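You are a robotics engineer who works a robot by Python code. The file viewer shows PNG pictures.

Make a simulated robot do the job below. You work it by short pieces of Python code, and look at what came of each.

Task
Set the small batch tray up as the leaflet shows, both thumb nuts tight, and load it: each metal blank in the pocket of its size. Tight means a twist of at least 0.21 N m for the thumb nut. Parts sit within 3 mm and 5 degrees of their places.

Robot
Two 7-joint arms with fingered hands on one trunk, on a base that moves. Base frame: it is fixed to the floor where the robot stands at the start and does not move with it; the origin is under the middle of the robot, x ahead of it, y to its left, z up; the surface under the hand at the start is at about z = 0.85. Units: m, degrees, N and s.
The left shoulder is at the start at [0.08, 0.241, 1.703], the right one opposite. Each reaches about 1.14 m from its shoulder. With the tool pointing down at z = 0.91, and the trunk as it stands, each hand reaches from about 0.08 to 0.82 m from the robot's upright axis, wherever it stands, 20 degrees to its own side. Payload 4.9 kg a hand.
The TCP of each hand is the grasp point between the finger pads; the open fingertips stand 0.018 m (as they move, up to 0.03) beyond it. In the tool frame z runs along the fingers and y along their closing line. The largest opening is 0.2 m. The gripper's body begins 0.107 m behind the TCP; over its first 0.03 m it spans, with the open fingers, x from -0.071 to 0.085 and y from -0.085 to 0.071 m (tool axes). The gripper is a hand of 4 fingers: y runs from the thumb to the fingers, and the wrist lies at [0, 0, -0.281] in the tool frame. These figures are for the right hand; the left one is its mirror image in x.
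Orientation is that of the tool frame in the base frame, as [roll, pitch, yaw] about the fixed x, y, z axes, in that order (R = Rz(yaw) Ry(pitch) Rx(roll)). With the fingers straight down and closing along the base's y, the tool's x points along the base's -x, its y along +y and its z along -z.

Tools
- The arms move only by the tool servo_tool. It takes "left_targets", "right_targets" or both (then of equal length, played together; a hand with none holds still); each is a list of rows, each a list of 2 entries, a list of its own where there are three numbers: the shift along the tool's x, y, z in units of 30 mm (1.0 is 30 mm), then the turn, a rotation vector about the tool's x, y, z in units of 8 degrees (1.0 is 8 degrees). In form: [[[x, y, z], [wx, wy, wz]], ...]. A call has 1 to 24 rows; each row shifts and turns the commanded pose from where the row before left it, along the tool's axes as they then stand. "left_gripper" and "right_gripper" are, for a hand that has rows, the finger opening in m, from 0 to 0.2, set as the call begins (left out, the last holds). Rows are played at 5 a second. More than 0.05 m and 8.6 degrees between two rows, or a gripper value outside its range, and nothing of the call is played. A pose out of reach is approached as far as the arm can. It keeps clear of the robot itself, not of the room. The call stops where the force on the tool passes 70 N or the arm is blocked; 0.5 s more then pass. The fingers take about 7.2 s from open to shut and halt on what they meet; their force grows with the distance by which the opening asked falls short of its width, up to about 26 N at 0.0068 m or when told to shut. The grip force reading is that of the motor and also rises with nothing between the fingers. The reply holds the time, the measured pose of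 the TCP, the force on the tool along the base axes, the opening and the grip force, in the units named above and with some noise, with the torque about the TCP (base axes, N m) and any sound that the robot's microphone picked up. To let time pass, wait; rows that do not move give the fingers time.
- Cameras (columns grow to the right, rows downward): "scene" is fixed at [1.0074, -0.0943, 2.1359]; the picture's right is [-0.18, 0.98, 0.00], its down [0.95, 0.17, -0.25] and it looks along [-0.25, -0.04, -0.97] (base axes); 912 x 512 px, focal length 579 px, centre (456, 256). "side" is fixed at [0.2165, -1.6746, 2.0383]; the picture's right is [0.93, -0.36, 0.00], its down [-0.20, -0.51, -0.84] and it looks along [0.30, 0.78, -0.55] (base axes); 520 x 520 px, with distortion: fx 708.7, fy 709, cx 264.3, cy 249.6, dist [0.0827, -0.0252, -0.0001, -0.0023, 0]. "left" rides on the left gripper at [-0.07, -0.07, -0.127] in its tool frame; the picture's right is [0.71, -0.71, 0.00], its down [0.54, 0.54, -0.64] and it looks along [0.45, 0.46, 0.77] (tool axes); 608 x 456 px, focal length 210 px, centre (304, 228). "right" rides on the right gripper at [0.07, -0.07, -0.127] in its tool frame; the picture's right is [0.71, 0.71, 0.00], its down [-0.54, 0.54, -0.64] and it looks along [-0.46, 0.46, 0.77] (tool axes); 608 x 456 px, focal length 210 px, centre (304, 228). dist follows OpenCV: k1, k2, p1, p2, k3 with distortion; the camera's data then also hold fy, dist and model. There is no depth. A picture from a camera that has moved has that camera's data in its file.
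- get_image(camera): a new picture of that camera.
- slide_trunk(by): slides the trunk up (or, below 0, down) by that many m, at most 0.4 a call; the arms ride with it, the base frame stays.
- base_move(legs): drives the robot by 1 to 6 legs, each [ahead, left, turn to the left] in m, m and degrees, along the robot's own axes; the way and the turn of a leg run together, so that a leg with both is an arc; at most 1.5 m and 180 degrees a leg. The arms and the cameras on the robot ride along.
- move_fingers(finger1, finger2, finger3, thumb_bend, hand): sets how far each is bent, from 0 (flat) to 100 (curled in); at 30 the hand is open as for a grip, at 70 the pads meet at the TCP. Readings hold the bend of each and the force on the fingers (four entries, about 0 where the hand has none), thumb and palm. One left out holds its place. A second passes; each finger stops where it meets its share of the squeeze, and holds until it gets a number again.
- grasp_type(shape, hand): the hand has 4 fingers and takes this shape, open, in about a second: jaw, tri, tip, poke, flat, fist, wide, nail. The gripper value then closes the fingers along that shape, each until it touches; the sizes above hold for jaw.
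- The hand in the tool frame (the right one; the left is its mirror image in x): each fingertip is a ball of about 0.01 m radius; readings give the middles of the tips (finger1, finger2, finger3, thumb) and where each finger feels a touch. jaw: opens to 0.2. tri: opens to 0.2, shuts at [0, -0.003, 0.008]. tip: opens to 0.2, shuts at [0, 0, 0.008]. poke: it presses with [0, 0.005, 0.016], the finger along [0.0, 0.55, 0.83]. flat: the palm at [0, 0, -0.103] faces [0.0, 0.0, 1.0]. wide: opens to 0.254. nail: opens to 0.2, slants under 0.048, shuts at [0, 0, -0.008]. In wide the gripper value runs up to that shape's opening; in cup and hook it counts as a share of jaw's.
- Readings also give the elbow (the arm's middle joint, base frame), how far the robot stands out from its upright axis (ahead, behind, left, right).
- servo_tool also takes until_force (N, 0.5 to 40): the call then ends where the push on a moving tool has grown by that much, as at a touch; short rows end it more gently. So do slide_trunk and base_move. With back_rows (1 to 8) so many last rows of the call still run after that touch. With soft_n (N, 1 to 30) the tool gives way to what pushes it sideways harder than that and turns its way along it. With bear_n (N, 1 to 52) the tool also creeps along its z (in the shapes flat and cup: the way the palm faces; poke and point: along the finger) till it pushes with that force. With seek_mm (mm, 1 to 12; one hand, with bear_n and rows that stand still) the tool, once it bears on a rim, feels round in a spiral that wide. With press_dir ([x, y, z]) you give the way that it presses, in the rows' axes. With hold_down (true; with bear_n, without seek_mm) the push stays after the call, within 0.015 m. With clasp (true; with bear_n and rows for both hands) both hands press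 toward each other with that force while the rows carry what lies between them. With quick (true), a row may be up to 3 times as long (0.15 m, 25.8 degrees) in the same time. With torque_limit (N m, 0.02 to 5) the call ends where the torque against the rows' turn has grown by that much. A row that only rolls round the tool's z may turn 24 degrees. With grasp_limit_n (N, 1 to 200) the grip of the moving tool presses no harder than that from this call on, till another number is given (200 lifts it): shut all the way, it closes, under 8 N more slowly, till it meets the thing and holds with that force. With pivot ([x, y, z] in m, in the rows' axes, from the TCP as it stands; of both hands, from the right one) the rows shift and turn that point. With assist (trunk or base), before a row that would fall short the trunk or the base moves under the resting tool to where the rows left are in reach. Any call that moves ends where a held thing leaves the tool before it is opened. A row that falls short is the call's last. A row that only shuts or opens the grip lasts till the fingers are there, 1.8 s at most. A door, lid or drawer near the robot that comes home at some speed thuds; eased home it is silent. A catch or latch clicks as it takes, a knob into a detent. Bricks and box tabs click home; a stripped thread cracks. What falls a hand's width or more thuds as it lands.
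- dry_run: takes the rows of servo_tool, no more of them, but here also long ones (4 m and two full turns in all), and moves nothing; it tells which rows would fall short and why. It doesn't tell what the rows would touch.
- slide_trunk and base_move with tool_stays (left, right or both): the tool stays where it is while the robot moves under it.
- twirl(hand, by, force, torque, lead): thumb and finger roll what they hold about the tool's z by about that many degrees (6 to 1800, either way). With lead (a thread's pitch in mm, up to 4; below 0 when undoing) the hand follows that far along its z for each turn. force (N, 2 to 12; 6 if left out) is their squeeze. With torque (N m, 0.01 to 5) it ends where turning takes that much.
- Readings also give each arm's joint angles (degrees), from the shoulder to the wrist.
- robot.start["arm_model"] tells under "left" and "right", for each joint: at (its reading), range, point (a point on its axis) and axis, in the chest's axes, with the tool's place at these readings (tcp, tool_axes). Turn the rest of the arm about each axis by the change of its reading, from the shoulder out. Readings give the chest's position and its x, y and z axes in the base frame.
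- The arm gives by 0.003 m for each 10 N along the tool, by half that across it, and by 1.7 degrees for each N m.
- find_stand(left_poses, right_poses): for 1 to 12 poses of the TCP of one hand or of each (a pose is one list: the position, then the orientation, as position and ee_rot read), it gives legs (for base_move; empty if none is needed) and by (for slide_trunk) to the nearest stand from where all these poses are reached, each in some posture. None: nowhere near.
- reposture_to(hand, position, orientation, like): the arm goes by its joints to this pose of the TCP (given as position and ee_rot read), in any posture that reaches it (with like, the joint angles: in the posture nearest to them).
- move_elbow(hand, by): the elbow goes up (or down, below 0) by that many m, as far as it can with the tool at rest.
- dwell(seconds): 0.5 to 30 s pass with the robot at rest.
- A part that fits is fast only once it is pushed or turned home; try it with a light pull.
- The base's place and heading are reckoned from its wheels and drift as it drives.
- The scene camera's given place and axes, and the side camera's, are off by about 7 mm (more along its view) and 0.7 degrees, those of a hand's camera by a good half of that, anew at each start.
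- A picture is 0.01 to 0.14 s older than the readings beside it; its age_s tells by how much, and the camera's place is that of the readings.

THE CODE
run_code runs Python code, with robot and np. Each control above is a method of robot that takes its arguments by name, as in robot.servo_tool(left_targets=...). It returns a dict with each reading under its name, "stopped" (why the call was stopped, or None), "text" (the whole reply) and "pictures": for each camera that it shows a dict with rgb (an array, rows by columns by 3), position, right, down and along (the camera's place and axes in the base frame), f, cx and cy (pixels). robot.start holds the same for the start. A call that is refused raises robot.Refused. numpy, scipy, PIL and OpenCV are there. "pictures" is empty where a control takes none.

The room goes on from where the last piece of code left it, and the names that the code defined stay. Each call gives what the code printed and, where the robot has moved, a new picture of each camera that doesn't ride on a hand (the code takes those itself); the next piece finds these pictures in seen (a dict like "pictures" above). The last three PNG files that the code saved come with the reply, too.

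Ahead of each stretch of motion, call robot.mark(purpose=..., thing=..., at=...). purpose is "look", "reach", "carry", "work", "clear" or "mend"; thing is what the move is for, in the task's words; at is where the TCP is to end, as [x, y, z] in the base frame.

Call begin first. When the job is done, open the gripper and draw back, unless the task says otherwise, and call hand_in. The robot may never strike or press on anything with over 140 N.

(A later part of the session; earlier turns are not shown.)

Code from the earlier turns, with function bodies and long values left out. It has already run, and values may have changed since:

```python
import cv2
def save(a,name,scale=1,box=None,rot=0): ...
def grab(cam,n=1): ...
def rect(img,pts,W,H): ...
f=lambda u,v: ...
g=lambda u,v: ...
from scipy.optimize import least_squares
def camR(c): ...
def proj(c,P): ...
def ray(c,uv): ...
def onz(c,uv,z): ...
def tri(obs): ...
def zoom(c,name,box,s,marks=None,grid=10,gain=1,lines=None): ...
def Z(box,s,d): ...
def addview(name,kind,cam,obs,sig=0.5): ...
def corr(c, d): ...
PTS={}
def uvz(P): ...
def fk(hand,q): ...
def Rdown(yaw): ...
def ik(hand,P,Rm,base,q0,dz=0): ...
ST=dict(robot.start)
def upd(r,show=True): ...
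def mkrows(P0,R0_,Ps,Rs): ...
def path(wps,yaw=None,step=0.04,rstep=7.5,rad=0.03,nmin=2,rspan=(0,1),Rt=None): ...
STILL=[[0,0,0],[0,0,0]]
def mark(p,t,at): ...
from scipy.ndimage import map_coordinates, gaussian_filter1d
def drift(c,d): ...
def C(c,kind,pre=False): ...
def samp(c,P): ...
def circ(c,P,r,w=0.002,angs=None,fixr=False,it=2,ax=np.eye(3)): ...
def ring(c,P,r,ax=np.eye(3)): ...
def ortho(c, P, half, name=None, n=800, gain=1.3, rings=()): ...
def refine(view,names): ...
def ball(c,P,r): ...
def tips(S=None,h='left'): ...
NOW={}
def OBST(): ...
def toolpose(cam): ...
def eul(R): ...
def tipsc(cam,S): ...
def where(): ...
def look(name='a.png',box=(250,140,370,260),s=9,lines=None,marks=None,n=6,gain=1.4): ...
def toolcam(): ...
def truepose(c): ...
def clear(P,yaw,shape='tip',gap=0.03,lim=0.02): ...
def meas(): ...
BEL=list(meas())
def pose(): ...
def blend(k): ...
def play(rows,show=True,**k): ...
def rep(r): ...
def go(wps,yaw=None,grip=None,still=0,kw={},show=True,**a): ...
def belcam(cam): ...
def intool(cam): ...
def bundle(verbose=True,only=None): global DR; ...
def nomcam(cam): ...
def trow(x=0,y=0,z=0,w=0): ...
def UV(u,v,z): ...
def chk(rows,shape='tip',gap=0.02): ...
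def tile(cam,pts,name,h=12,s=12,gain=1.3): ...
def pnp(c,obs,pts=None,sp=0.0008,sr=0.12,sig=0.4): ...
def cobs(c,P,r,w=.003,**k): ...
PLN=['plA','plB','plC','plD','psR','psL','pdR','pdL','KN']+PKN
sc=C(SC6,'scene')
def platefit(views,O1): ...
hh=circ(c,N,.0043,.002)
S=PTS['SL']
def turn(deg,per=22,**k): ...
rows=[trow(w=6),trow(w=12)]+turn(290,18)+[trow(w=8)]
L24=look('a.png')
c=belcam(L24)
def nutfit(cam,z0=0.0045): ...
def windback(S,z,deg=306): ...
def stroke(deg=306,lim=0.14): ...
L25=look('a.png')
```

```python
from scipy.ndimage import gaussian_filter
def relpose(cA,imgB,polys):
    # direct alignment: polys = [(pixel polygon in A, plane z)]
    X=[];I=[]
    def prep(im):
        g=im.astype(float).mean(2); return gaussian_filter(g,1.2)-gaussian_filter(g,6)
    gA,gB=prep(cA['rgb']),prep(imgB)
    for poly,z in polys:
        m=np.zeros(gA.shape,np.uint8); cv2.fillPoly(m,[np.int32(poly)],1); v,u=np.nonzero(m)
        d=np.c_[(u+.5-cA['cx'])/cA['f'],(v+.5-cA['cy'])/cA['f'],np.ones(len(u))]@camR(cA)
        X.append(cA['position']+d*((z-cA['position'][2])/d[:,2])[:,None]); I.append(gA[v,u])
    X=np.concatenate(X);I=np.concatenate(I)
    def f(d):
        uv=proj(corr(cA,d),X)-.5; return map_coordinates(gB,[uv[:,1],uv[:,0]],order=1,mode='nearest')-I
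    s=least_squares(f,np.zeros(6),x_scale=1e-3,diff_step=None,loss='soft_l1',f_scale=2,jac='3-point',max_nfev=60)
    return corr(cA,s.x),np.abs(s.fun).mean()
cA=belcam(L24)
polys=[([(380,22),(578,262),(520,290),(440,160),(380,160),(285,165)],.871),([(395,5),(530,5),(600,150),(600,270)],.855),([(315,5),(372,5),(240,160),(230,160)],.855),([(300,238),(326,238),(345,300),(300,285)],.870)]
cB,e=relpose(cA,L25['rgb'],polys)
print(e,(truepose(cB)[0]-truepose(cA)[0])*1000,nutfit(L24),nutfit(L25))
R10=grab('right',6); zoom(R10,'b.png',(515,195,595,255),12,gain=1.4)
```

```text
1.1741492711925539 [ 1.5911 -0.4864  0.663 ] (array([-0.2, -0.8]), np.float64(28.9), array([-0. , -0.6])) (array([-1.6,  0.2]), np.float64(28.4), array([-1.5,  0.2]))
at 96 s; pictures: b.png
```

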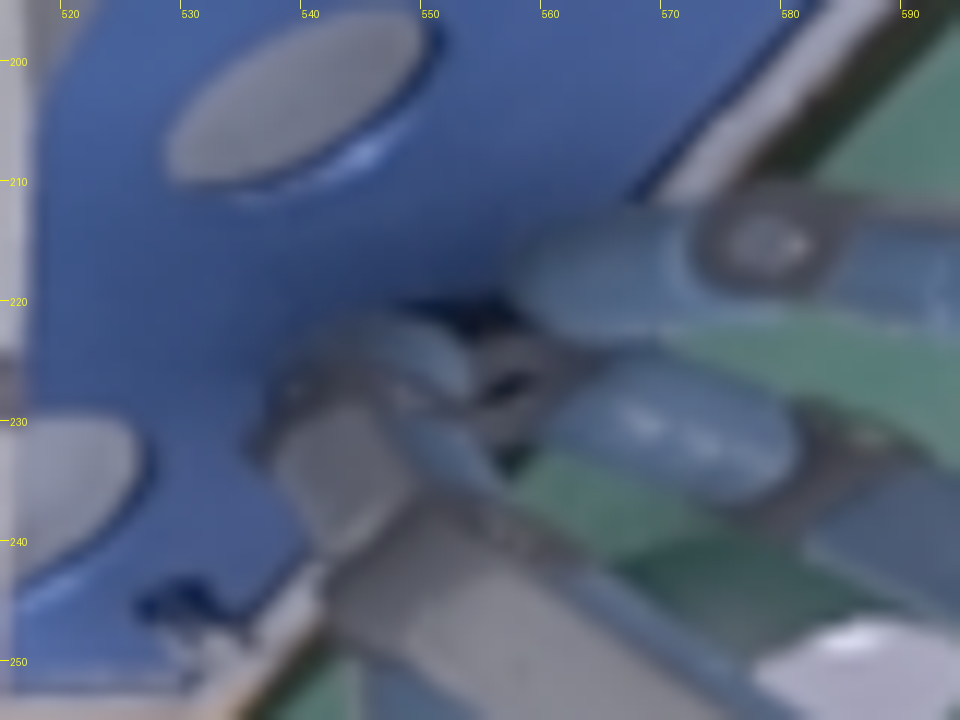

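```python
cR=C(R10,'right'); 
for z in (.8875,.891,.893): print(z,proj(cR,np.r_[S[:2],z]))
def windback(ztop,deg=300,dz=None):
    play([STILL],show=False,left_gripper=0.037); blend(0.6)
    P,R=pose(); nf=nutfit(grab('left',4),P[2]-ztop); print(' open: nut',nf,BEL[0])
    d=np.r_[0.6*(nf[0]+nf[2])/2000,P[2]-(ztop+0.0038)]; d[:2]=d[:2].clip(-.0015,.0015)
    play([trow(*d,w=-8)]+turn(-(deg-20),23.9)+[trow(w=-12)],show=False)
    print(' back: nut',nutfit(grab('left',4),0.0038),BEL[0],ST['left_joint angles'])
ztop=0.8911
for i in range(3):
    windback(ztop,300); r=stroke(300); ztop-=1.25e-3*300/360
    if r['stopped']: break
L26=look('a.png')
R11=grab('right',6); zoom(R11,'b.png',(515,195,595,255),12,gain=1.4)
```

```text
0.8875 [[553.0909 225.7936]]
0.891 [[554.6199 226.8442]]
0.893 [[555.502  227.4503]]
 open: nut (array([-1.6,  0.6]), np.float64(28.4), array([-1.4,  0.8])) [0.7359 0.025  0.8982]
 back: nut (array([-0.2,  0.4]), np.float64(29.6), array([-0.5,  0.7])) [0.7356 0.0255 0.8945] [28.5, -11.1, -4.8, 95.7, -0.9, -84.2, 134.7]
 shut: F [0.5, -1.5, -0.8] [9.7, 10.5, 8.8, 0.1, 12.6, 0.0] (array([0.4, 1.1]), np.float64(30.0), array([-0.1,  0.9]))
t 106.2 stop: None | pos [0.7364, 0.0275, 0.8921] [-179.8, -0.1, -88.0] bel [0.7357 0.0272 0.8928] 
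   F [2.4, -1.5, 0.7] T [0.03, -0.07, 0.02] gap 0.0226 ff [10.0, 11.2, 10.1, 0.0, 14.3, 0.1] 
   tips [[-0.0221, -0.0001, 0.0085], [-0.0003, 0.0229, 0.0081], [0.0216, -0.0001, 0.0065], [-0.0006, -0.0201, 0.0089]]
    {'left_touch': [[-0.0134, -0.001, 0.0076], [0.0, 0.0152, 0.0077], [0.0151, 0.0001, 0.0075], [-0.0008, -0.0142, 0.0094]]}
 turned 299.7 (array([0.4, 1. ]), np.float64(29.1), array([0.6, 1.3])) [-6.6, -12.2, 22.8, 95.6, 4.8, -83.9, -157.8]
 open: nut (array([ 0.1, -0.3]), np.float64(28.7), array([ 0.2, -0.1])) [0.7351 0.0268 0.8946]
 back: nut (array([-0.5, -0.6]), np.float64(29.3), array([-0.8, -0.3])) [0.7352 0.0264 0.8942] [29.6, -11.0, -5.8, 95.6, -1.3, -84.5, 134.6]
 shut: F [0.1, -0.4, 0.5] [11.1, 10.8, 11.1, 0.0, 12.0, 0.1] (array([0.1, 0.8]), np.float64(29.5), array([-0.3,  0.7]))
t 116.0 stop: None | pos [0.7344, 0.0261, 0.8917] [-179.8, 0.2, -88.1] bel [0.7347 0.0261 0.8933] 
   F [1.8, -0.4, -0.5] T [0.02, -0.08, 0.02] gap 0.0229 ff [11.2, 9.3, 11.4, 0.0, 12.8, 0.0] 
   tips [[-0.0219, -0.0005, 0.0081], [-0.0002, 0.0218, 0.0079], [0.0204, -0.0006, 0.0076], [0.0, -0.0208, 0.0083]]
    {'left_touch': [[-0.0149, -0.0006, 0.0076], [-0.0005, 0.0153, 0.0085], [0.014, -0.0012, 0.0082], [0.0001, -0.0131, 0.0079]]}
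 turned 300.1 (array([-0.3,  0.4]), np.float64(28.9), array([0. , 0.7])) [-6.1, -12.2, 22.2, 95.5, 4.4, -83.8, -157.8]
 open: nut (array([-1.3, -0.5]), np.float64(28.5), array([-1.2, -0.2])) [0.7344 0.0258 0.8931]
 back: nut (array([-0.6, -1.7]), np.float64(28.4), array([-1.3, -1.9])) [0.7347 0.0268 0.8934] [30.2, -11.0, -6.1, 95.5, -1.3, -84.6, 134.5]
 shut: F [0.0, 0.9, 0.3] [7.4, 7.2, 6.9, 0.0, 7.4, 0.0] (array([-0.2, -1.2]), np.float64(28.6), array([-0.5, -1.5]))
t 126.2 stop: stopped in row 16 (left hand): the torque grew by the amount asked; the commanded pose is now the measured one | pos [0.735, 0.0279, 0.8931] [-180.0, -0.3, -86.9] bel [0.7346 0.0273 0.893 ] 
   F [-2.0, 0.0, 0.5] T [-0.01, 0.01, 0.24] gap 0.027 ff [10.4, 11.6, 12.6, 0.0, 11.2, 0.0] 
   tips [[-0.0208, 0.0019, 0.0068], [0.0021, 0.0205, 0.0067], [0.0225, -0.0008, 0.0088], [0.0007, -0.0217, 0.0066]]
    {'left_touch': [[-0.0143, 0.0012, 0.0073], [0.0006, 0.0139, 0.007], [0.0162, 0.0006, 0.0079], [0.0008, -0.0155, 0.0071]], 'stopped in row 16 (left hand)': 'the torque grew by the amount asked; the commanded pose is now the measured one'}
 turned 298.9 (array([ 0.5, -0.7]), np.float64(28.7), array([ 0.6, -0.8])) [-5.8, -12.2, 22.3, 95.5, 4.9, -84.0, -157.0]
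at 126 s; pictures: scene, side, a.png, b.png
```

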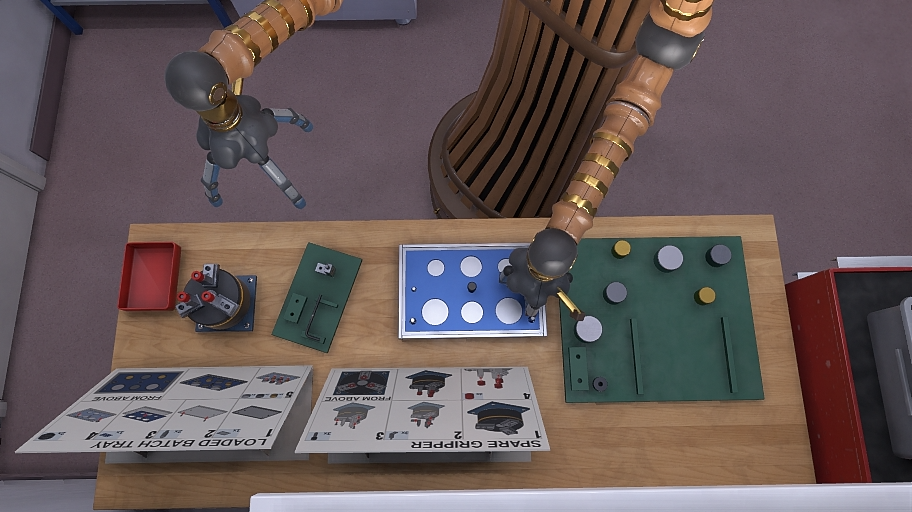

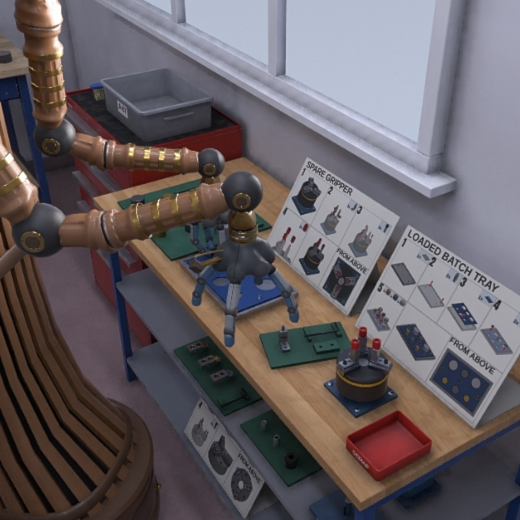

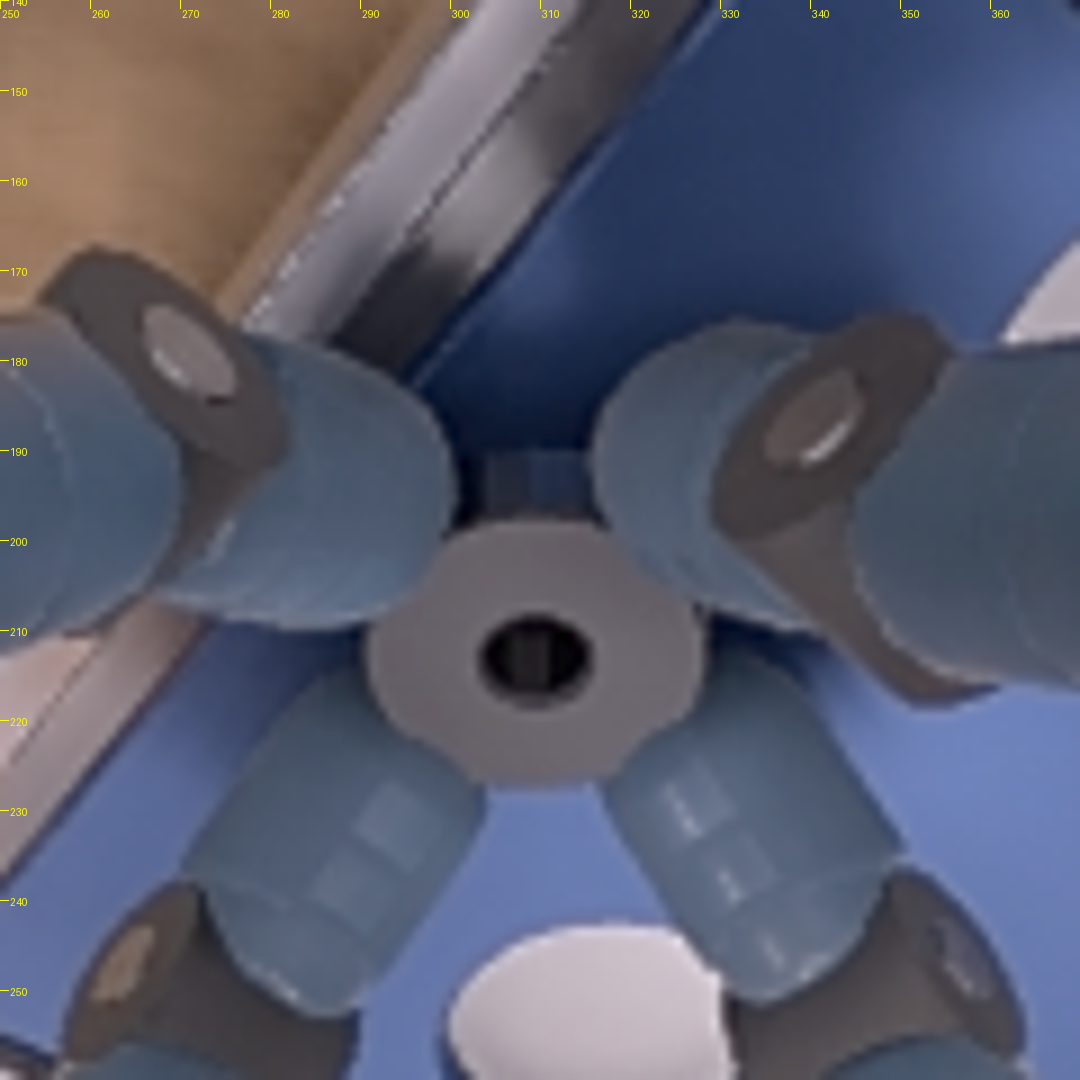

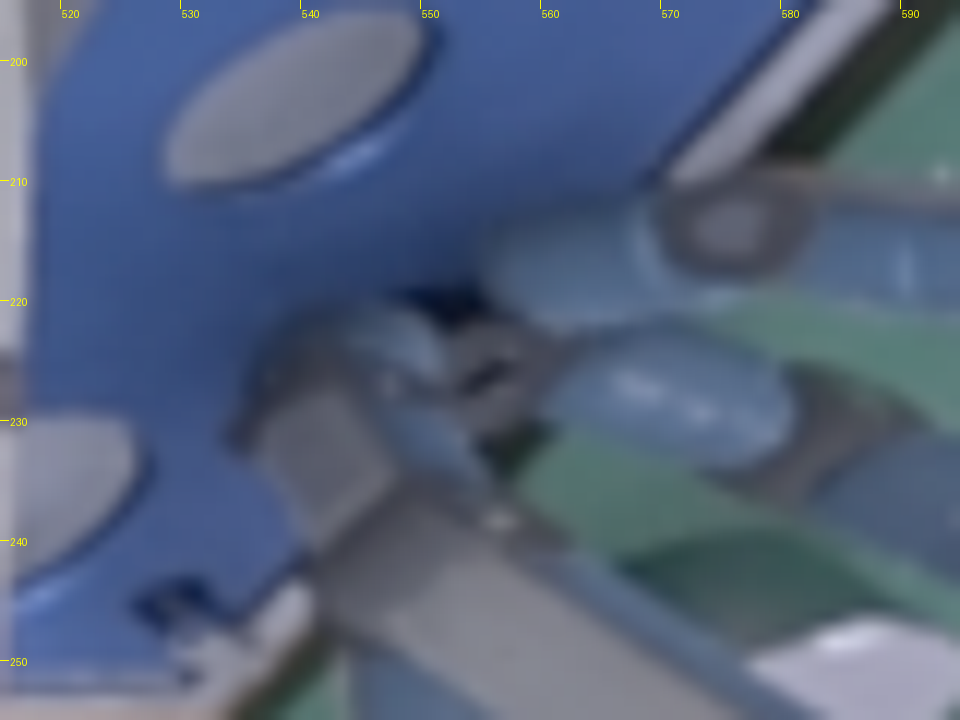

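```python
r=play([trow(w=1.2)]*7,torque_limit=0.10,grasp_limit_n=16)
print(ST['left_joint angles'],ST["left joints allow a turn about the tool's z of"]); print(r['text'][-400:])
```

```text
t 128.5 stop: stopped in row 7 (left hand): the torque grew by the amount asked; the commanded pose is now the measured one | pos [0.735, 0.0278, 0.8929] [180.0, -0.6, -93.2] bel [0.7348 0.0273 0.8929] 
   F [-1.6, -2.2, 0.0] T [0.0, 0.01, 0.38] gap 0.0269 ff [14.5, 14.7, 15.9, 0.1, 14.9, 0.1] 
   tips [[-0.0202, -0.0002, 0.0071], [0.0007, 0.0209, 0.0072], [0.0219, 0.0004, 0.0083], [0.0007, -0.0217, 0.0066]]
    {'left_touch': [[-0.0148, 0.0003, 0.0072], [0.0, 0.0138, 0.0074], [0.0148, 0.0016, 0.0077], [0.0009, -0.0147, 0.0064]], 'stopped in row 7 (left hand)': 'the torque grew by the amount asked; the commanded pose is now the measured one'}
[-6.6, -12.3, 23.1, 95.5, 5.4, -83.9, -163.3] [10.0, -350.0]
he tool's z of: [10.0, -350.0]
trunk travel left (down, up): [-0.72, 0.12]
robot x, y, heading: [0.1762, -0.0321, -36.3]
stands out: [0.786, 0.3, 0.508, 0.32]
chest position: [0.1771, -0.034, 1.7021]
chest axes: [[0.8046, -0.5938, -0.003], [0.5938, 0.8046, -0.0006], [0.0028, -0.0013, 1.0]]
stopped in row 7 (left hand): the torque grew by the amount asked; the commanded pose is now the measured one
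at 128 s; pictures: scene, side
```

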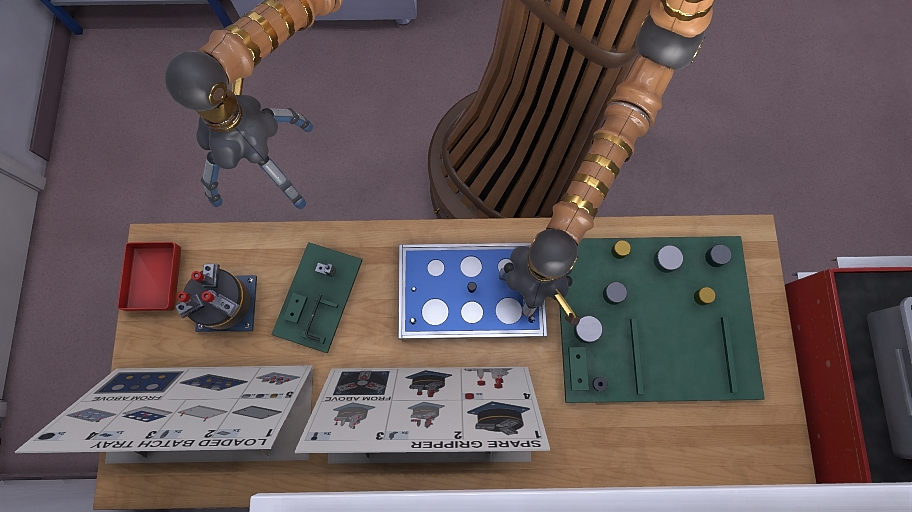

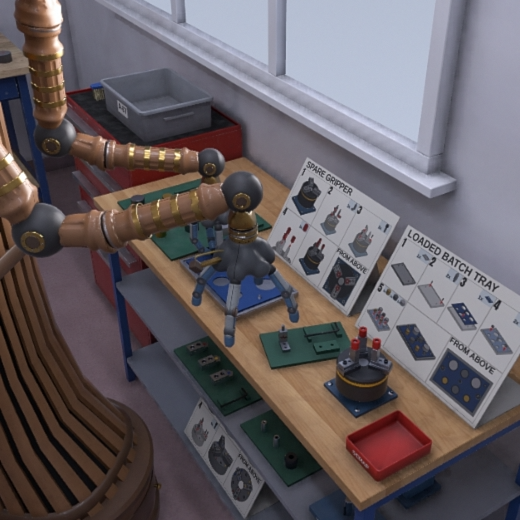

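```python
P,R=pose(); mark('clear','thumb nut',P+[0,0,.05])
play([STILL],left_gripper=0.038); blend(1)
NOW['N1']=np.r_[PTS['SL'][:2],0.888]
P,R=pose(); go([P+[0,0,.02],P+[.008,.008,.05]],-75,step=0.025,rspan=(.35,1))
L27=grab('left',6); N27=nomcam(L27)
N=PTS['N2']; mark('reach','thumb nut',[N[0],N[1],0.8805])
upd(robot.grasp_type(shape='tip',hand='left'),False)
W=[[N[0]-.01,N[1]-.005,.942],[N[0],N[1],.916]]
cl=chk(path(W,75,rstep=8.3,rspan=(0,.92)),'tip',.1); print(cl); assert cl.get('leaflet',1)>.01 and cl.get('sill',1)>.0
go(W,75,rstep=8.3,rspan=(0,.92),grip=0.04)
L28=grab('left',8); N28=nomcam(L28); c=belcam(L28); P,R=pose(); SC9=grab('scene',8); R12=grab('right',6)
hh=circ(c,N,.0043,.0025); print(hh,R.T@(hh[0]-P)); print(ST['left_joint angles'])
zoom(c,'a.png',(250,140,370,260),9,lines=[ring(c,hh[0],hh[1]),ring(c,hh[0],.014),ring(c,hh[0]-[0,0,.01],.014)],gain=1.6)
zoom(c,'b.png',(0,0,608,456),2,marks=proj(c,np.array([PTS[n] for n in PTS if n not in PLN])),gain=1.2,grid=50)
zoom(SC9,'c.png',(270,225,565,360),4)
print('silver part',uvz(onz(sc,(333,270),.87)),uvz(onz(sc,(333,270),.90)))
```

```text
t 129.8 stop: None | pos [0.7344, 0.0283, 0.8928] [179.9, -0.5, -93.9] bel [0.7346 0.0274 0.8928] 
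   F [-0.8, -0.3, 0.0] T [0.03, -0.01, 0.0] gap 0.0366 ff [0.0, 0.0, 0.1, 0.1, 0.0, 0.0] 
   tips [[-0.0273, 0.0006, 0.0085], [0.0004, 0.0286, 0.0094], [0.0282, 0.0, 0.008], [0.0, -0.0281, 0.0086]]
    {'left_mean force': [-0.1, -0.85, 0.06]}
t 131.6 stop: None | pos [0.7431, 0.0365, 0.9436] [-179.9, 0.2, -75.0] bel [0.7423 0.0357 0.943 ] 
   F [-0.7, 0.6, 0.2] T [0.02, -0.01, 0.01] gap 0.0381 ff [0.0, 0.1, 0.0, 0.1, 0.0, 0.0] 
   tips [[-0.0286, -0.0002, 0.008], [0.0001, 0.0286, 0.008], [0.0282, 0.0, 0.008], [0.0002, -0.0293, 0.0077]]
{'leaflet': -0.003}
Traceback (most recent call last):
  File "code53", line 10, in <module>
    cl=chk(path(W,75,rstep=8.3,rspan=(0,.92)),'tip',.1); print(cl); assert cl.get('leaflet',1)>.01 and cl.get('sill',1)>.0
                                                                           ^^^^^^^^^^^^^^^^^^^^^^^^^^^^^^^^^^^^^^^^^^^^^^^
AssertionError
at 133 s; pictures: scene, side
```

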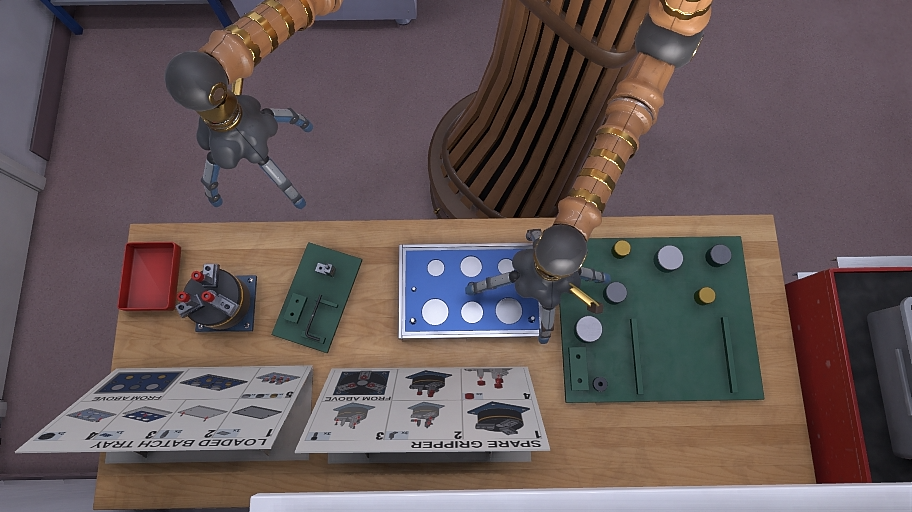

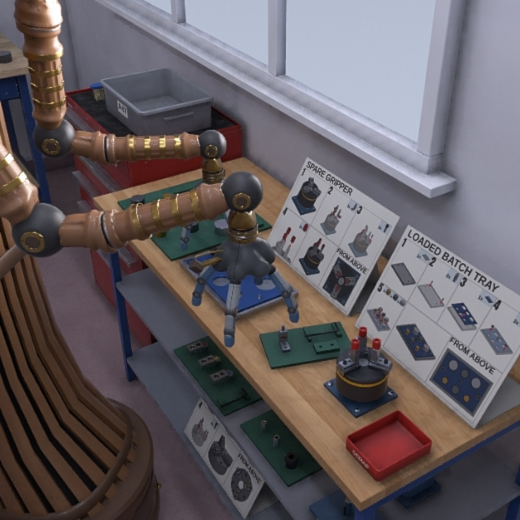

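```python
W=[UV(.79,-.03,.945),[N[0]-.01,N[1]-.005,.942],[N[0],N[1],.916]]
cl=chk(path(W,75,rstep=8.3,rspan=(0,.92),rad=.05),'tip',.1); print(cl); assert cl.get('leaflet',1)>.01 and cl.get('sill',1)>.0
go(W,75,rstep=8.3,rspan=(0,.92),grip=0.04,rad=.05)
L28=grab('left',8); N28=nomcam(L28); c=belcam(L28); P,R=pose(); SC9=grab('scene',8); R12=grab('right',6)
hh=circ(c,N,.0043,.0025); print(hh,R.T@(hh[0]-P)); print(ST['left_joint angles'])
zoom(c,'a.png',(250,140,370,260),9,lines=[ring(c,hh[0],hh[1]),ring(c,hh[0],.014),ring(c,hh[0]-[0,0,.01],.014)],gain=1.6)
zoom(c,'b.png',(0,0,608,456),2,marks=proj(c,np.array([PTS[n] for n in PTS if n not in PLN])),gain=1.2,grid=50)
zoom(SC9,'c.png',(270,225,565,360),4)
print('silver part',uvz(onz(sc,(333,270),.87)),uvz(onz(sc,(333,270),.90)))
```

```text
{'leaflet': 0.019}
t 138.1 stop: None | pos [0.913, 0.2019, 0.9168] [179.8, 0.1, 74.8] bel [0.9133 0.2016 0.9161] 
   F [-0.3, -0.4, 0.1] T [-0.01, -0.01, -0.03] gap 0.0393 ff [0.0, 0.0, 0.0, 0.1, 0.0, 0.0] 
   tips [[-0.1454, -0.0001, -0.0144], [0.0007, 0.03, 0.0081], [0.1461, -0.0006, -0.0137], [0.0006, -0.0295, 0.008]]
(array([0.9124, 0.2014, 0.8765]), np.float64(0.004329375717965717), np.float64(0.00014802276240513234), np.float64(1.0)) [-0.0004 -0.0009  0.0396]
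[18.5, 13.1, 35.3, 74.4, -7.2, -85.0, -31.1]
silver part [ 0.6785 -0.5457  0.87  ] [ 0.6856 -0.5391  0.9   ]
at 138 s; pictures: scene, side, a.png, b.png, c.png
```

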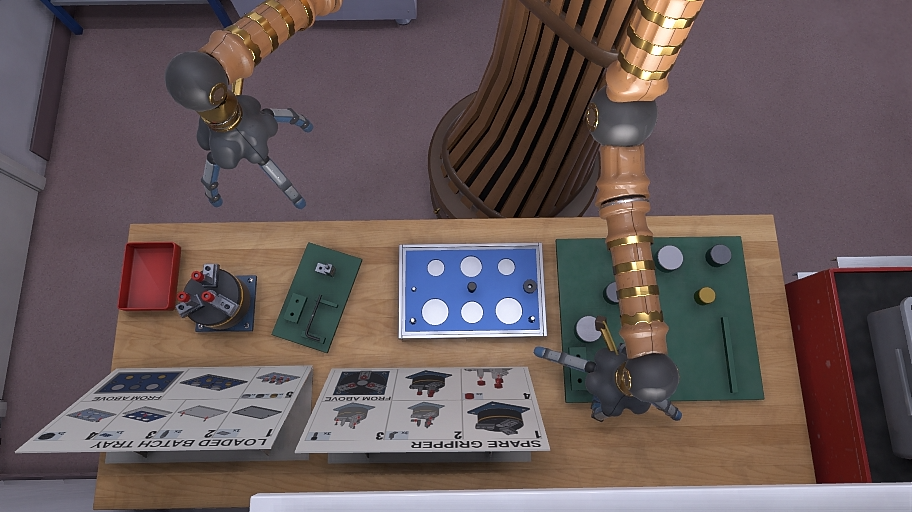

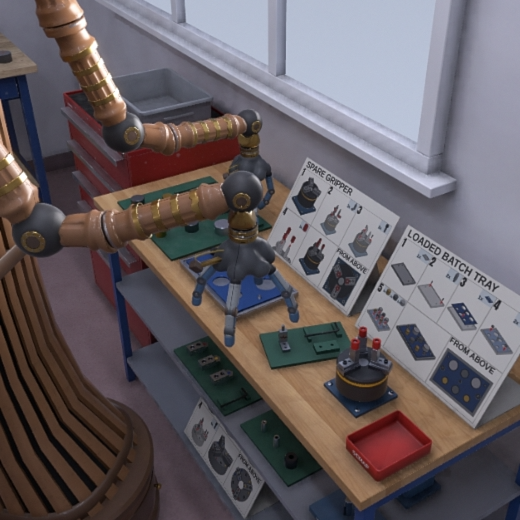

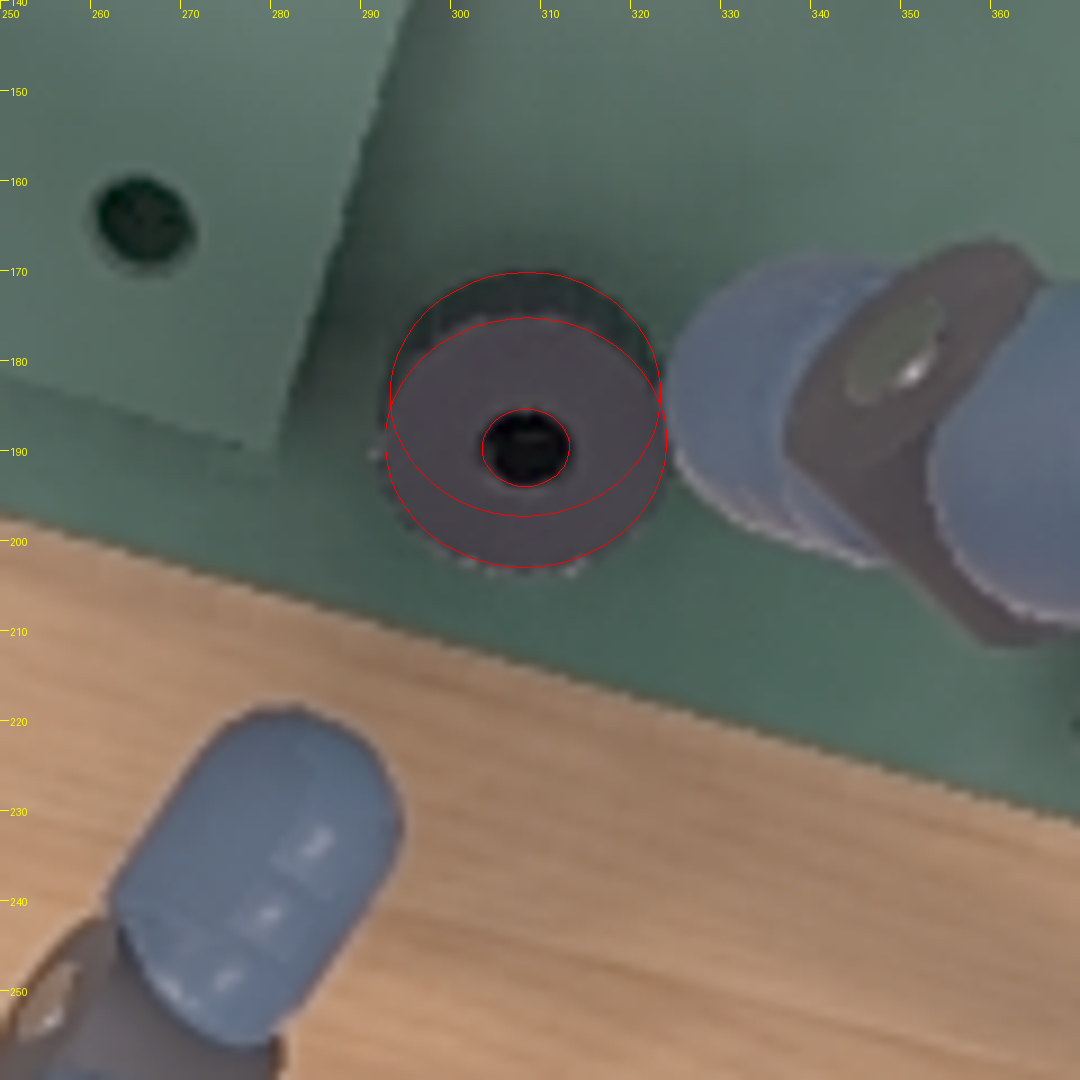

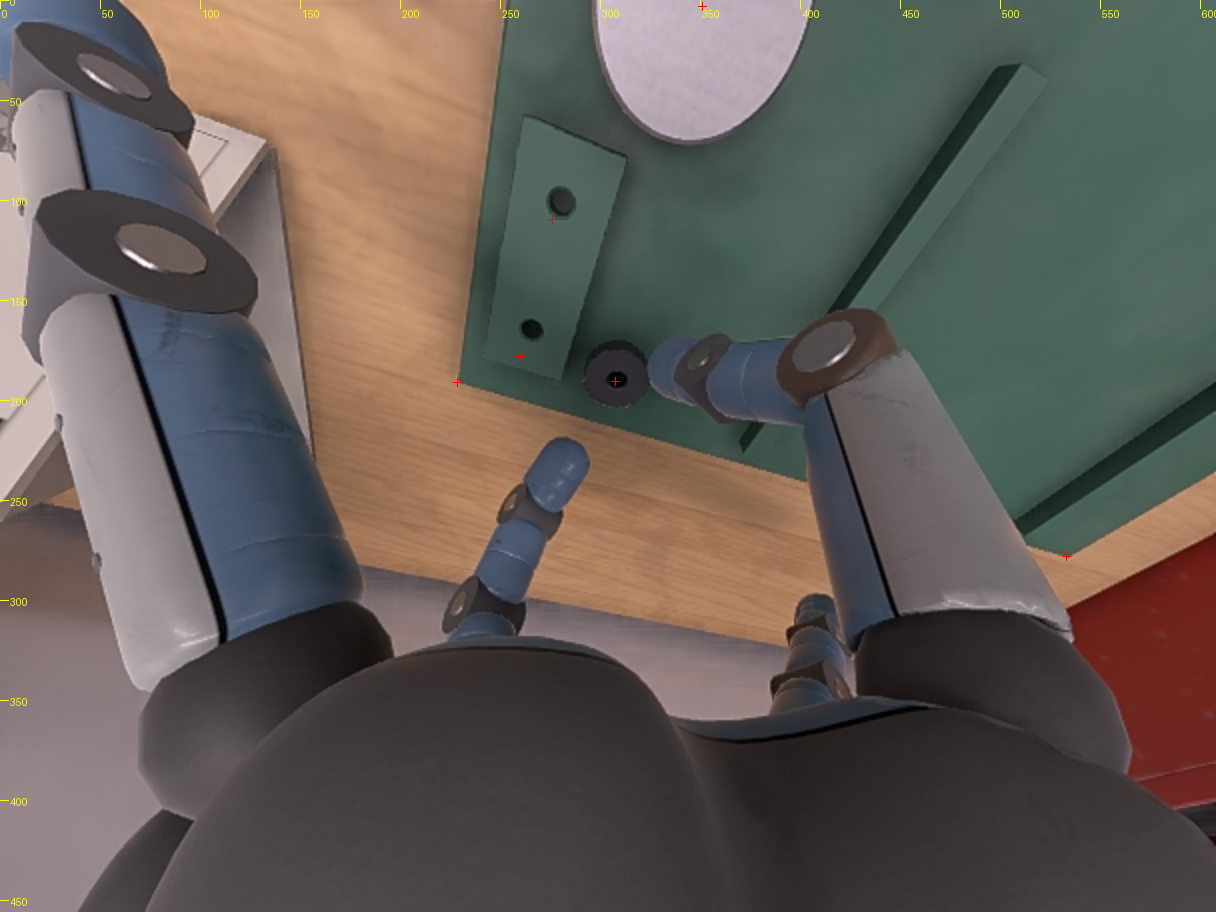

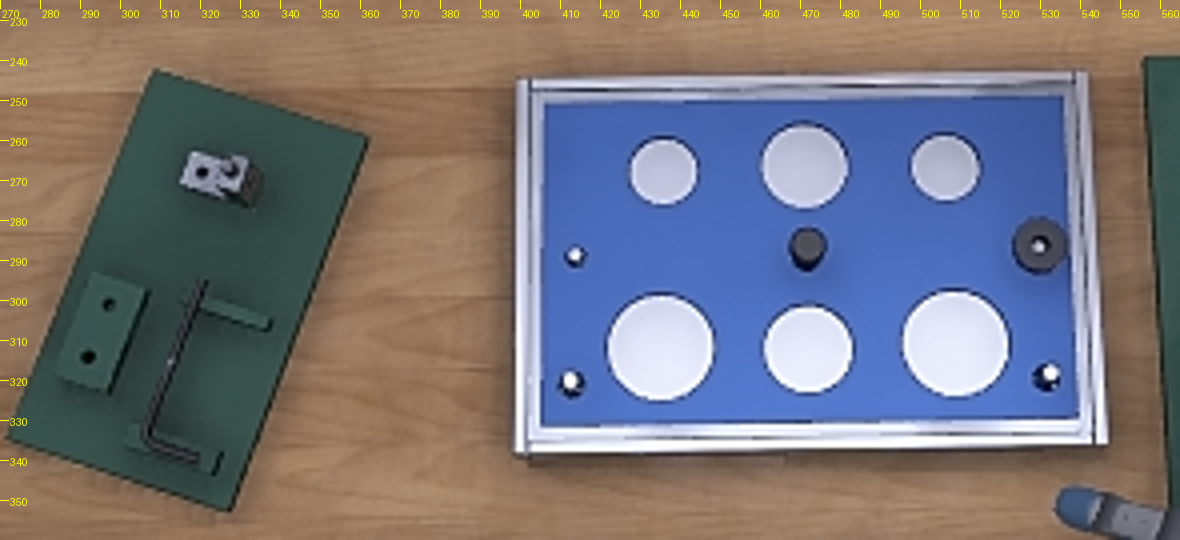

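```python
go([[0.9126,0.2014,0.8800]],75,step=0.012)
play([STILL],left_gripper=0.0,grasp_limit_n=18)
L29=look('a.png'); print(nutfit(L29,.004))
S=PTS['SR']; P,R=pose(); mark('carry','thumb nut',[S[0],S[1],0.897]); NOW['N2']=np.zeros(3)
W=[np.r_[P[:2],.945],UV(.80,-.13,.945),[S[0],S[1]+.01,.942],[S[0],S[1],.927]]
cl=chk(path(W,75,rad=.025)); print(cl); assert cl.get('leaflet',1)>.01
go(W,75,rad=.025)
L30=grab('left',8); N30=nomcam(L30); c=belcam(L30); P,R=pose(); print(nutfit(L30,.004))
zoom(c,'b.png',(250,140,370,260),9,lines=[ring(c,S,.0032)],gain=1.5)
zoom(c,'c.png',(0,0,608,456),2,marks=proj(c,np.array([PTS[n] for n in PTS if n not in PLN])),gain=1.2,grid=50)
print(ST['left_joint angles'],ST["left joints allow a turn about the tool's z of"])
```

```text
t 139.6 stop: None | pos [0.9129, 0.2006, 0.8813] [179.9, 0.1, 74.9] bel [0.9127 0.2012 0.8803] 
   F [-0.2, 0.2, 0.6] T [0.01, -0.01, -0.02] gap 0.0393 ff [0.0, 0.1, 0.1, 0.1, 0.5, 0.0] 
   tips [[-0.1454, -0.0001, -0.0144], [0.0007, 0.03, 0.0081], [0.1461, -0.0006, -0.0137], [0.0006, -0.0295, 0.008]]
    {'left_touch': [None, None, None, [0.003, -0.0323, 0.0203]]}
t 141.1 stop: None | pos [0.9127, 0.2006, 0.881] [179.8, 0.1, 74.8] bel [0.9127 0.2011 0.8805] 
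   F [-0.6, -0.1, -0.4] T [-0.02, 0.03, 0.01] gap 0.0265 ff [0.1, 15.8, 0.0, 0.1, 15.7, 0.0] 
   tips [[-0.1316, -0.0003, -0.0018], [0.0001, 0.023, 0.0079], [0.1273, 0.0003, 0.001], [0.0007, -0.0206, 0.0072]]
    {'left_mean force': [0.07, 0.13, 0.4], 'left_touch': [None, [0.0012, 0.0147, 0.0075], None, [0.0012, -0.014, 0.0079]]}
(array([2.1, 0.6]), np.float64(30.0), array([2. , 0.3]))
{'knob': 0.019}
t 145.4 stop: None | pos [0.783, -0.2226, 0.9252] [-180.0, -0.1, 75.0] bel [ 0.7824 -0.2219  0.9265] 
   F [0.3, 0.3, -0.9] T [0.01, 0.03, 0.02] gap 0.0245 ff [0.1, 6.6, 0.0, 0.1, 6.6, 0.0] 
   tips [[-0.1147, -0.0002, 0.0062], [0.0001, 0.023, 0.0079], [0.1211, -0.0004, 0.0035], [-0.0009, -0.0219, 0.0081]]
    {'left_touch': [None, [0.001, 0.0155, 0.0076], None, [0.0017, -0.0146, 0.0087]]}
(array([ 2.2, -0.5]), np.float64(29.3), array([ 2. , -0.7]))
[-11.6, 9.3, 9.5, 78.4, -1.7, -87.5, 23.7] [200.0, -150.0]
at 145 s; pictures: scene, side, a.png, b.png, c.png
```

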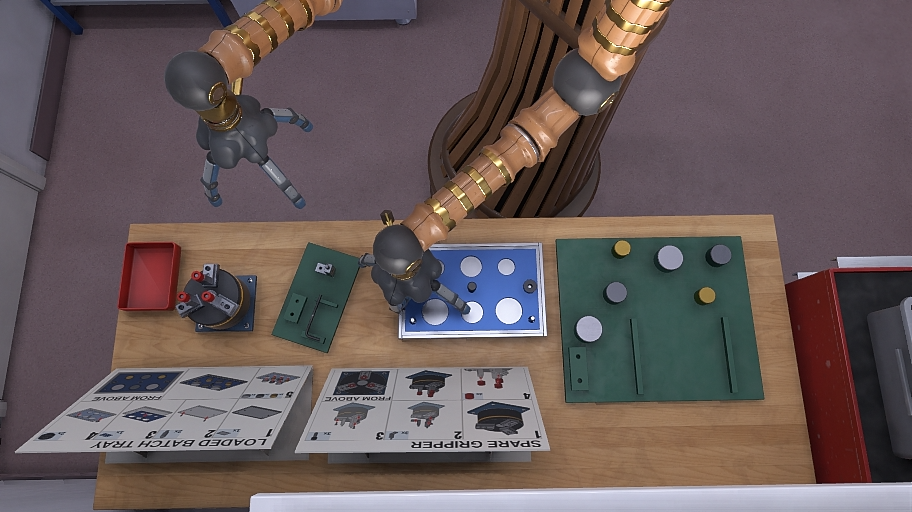

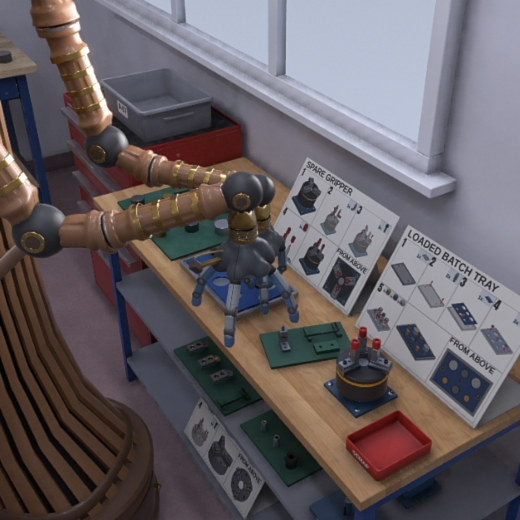

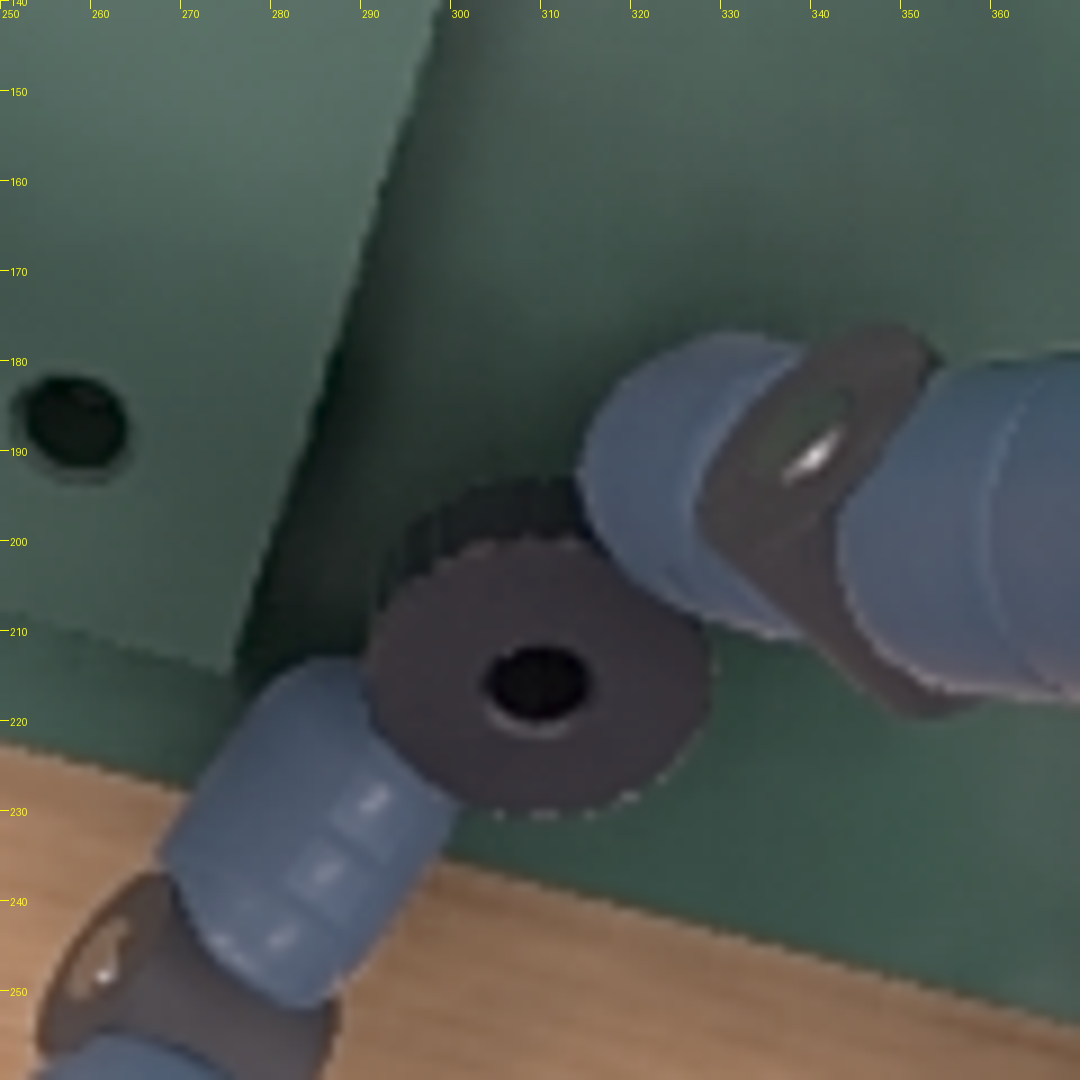

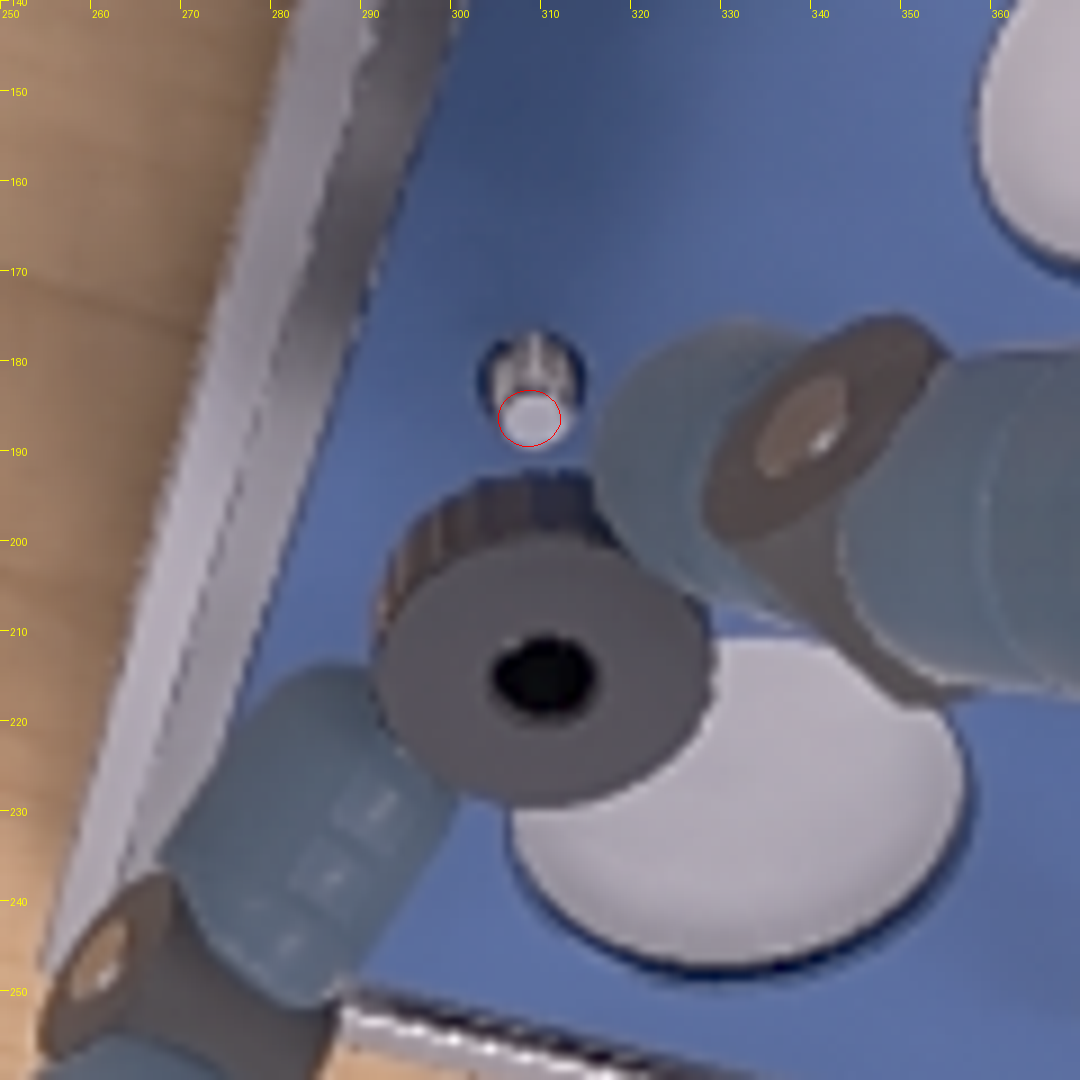

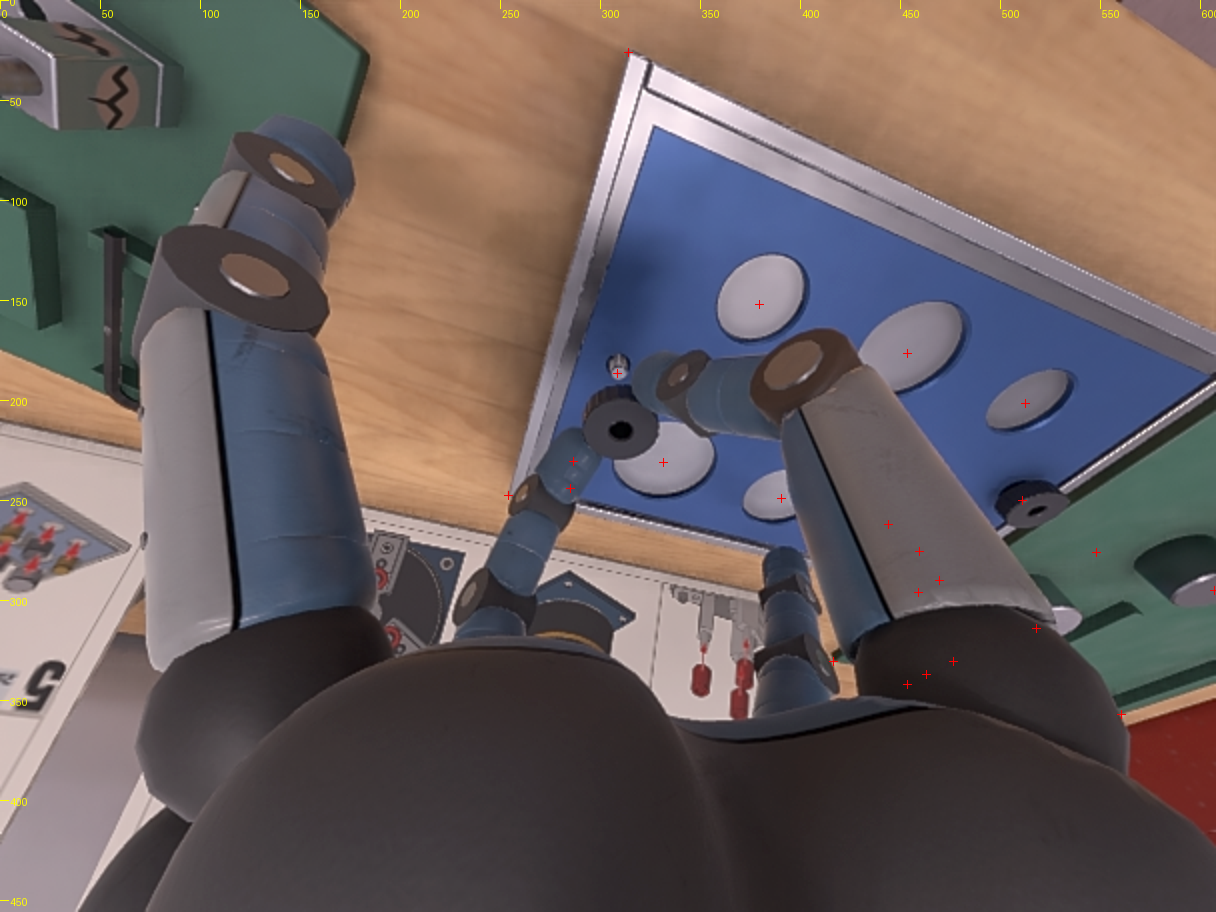

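```python
c30=pnp(c,dict(SR=(309.35,186.9),trA=(315.3,25.5)))
P,R=truepose(c30); st=R.T@(S-P); print(P,eul(R),st)
BEL[0],BEL[1]=P,R
nut=np.array([.0023,-.0003]); d=st[:2]-nut; print(d)
rows=[trow(*d/2,.005),trow(*d/2,.007),trow(z=.007),trow(z=.004)]+[trow(z=.002)]*8
r=play(rows,until_force=3)
L31=look('a.png'); print(nutfit(L31,.004))
```

```text
pnp [-0.5 -0.2  0.7] [-0.   -0.02 -0.03] res [[0.1, -0.3], [-0.1, 0.1]]
[ 0.7829 -0.2222  0.9258] [179.97  -0.04  75.03] [ 0.0006 -0.0013  0.0463]
[-0.0017 -0.001 ]
t 147.8 stop: stopped in row 8 (left hand): the force on the tool changed by as much as was asked; the commanded pose now lies on the row's line, as far along as the tool got | pos [0.7817, -0.2237, 0.8959] [-180.0, -0.1, 75.1] bel [ 0.7813 -0.2237  0.8963] 
   F [1.0, -2.6, -3.0] T [0.01, -0.01, 0.02] gap 0.025 ff [0.0, 15.5, 0.0, 0.1, 15.4, 0.0] 
   tips [[-0.1165, 0.0004, 0.0051], [0.0001, 0.023, 0.0079], [0.1157, -0.0002, 0.0061], [0.0004, -0.021, 0.0075]]
    {'left_touch': [None, [0.002, 0.0154, 0.008], None, [0.001, -0.0135, 0.0068]], 'stopped in row 8 (left hand)': "the force on the tool changed by as much as was asked; the commanded pose now lies on the row's line, as far along as the tool got"}
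(array([3. , 0.2]), np.float64(29.2), array([ 2.4, -0. ]))
at 148 s; pictures: scene, side, a.png
```

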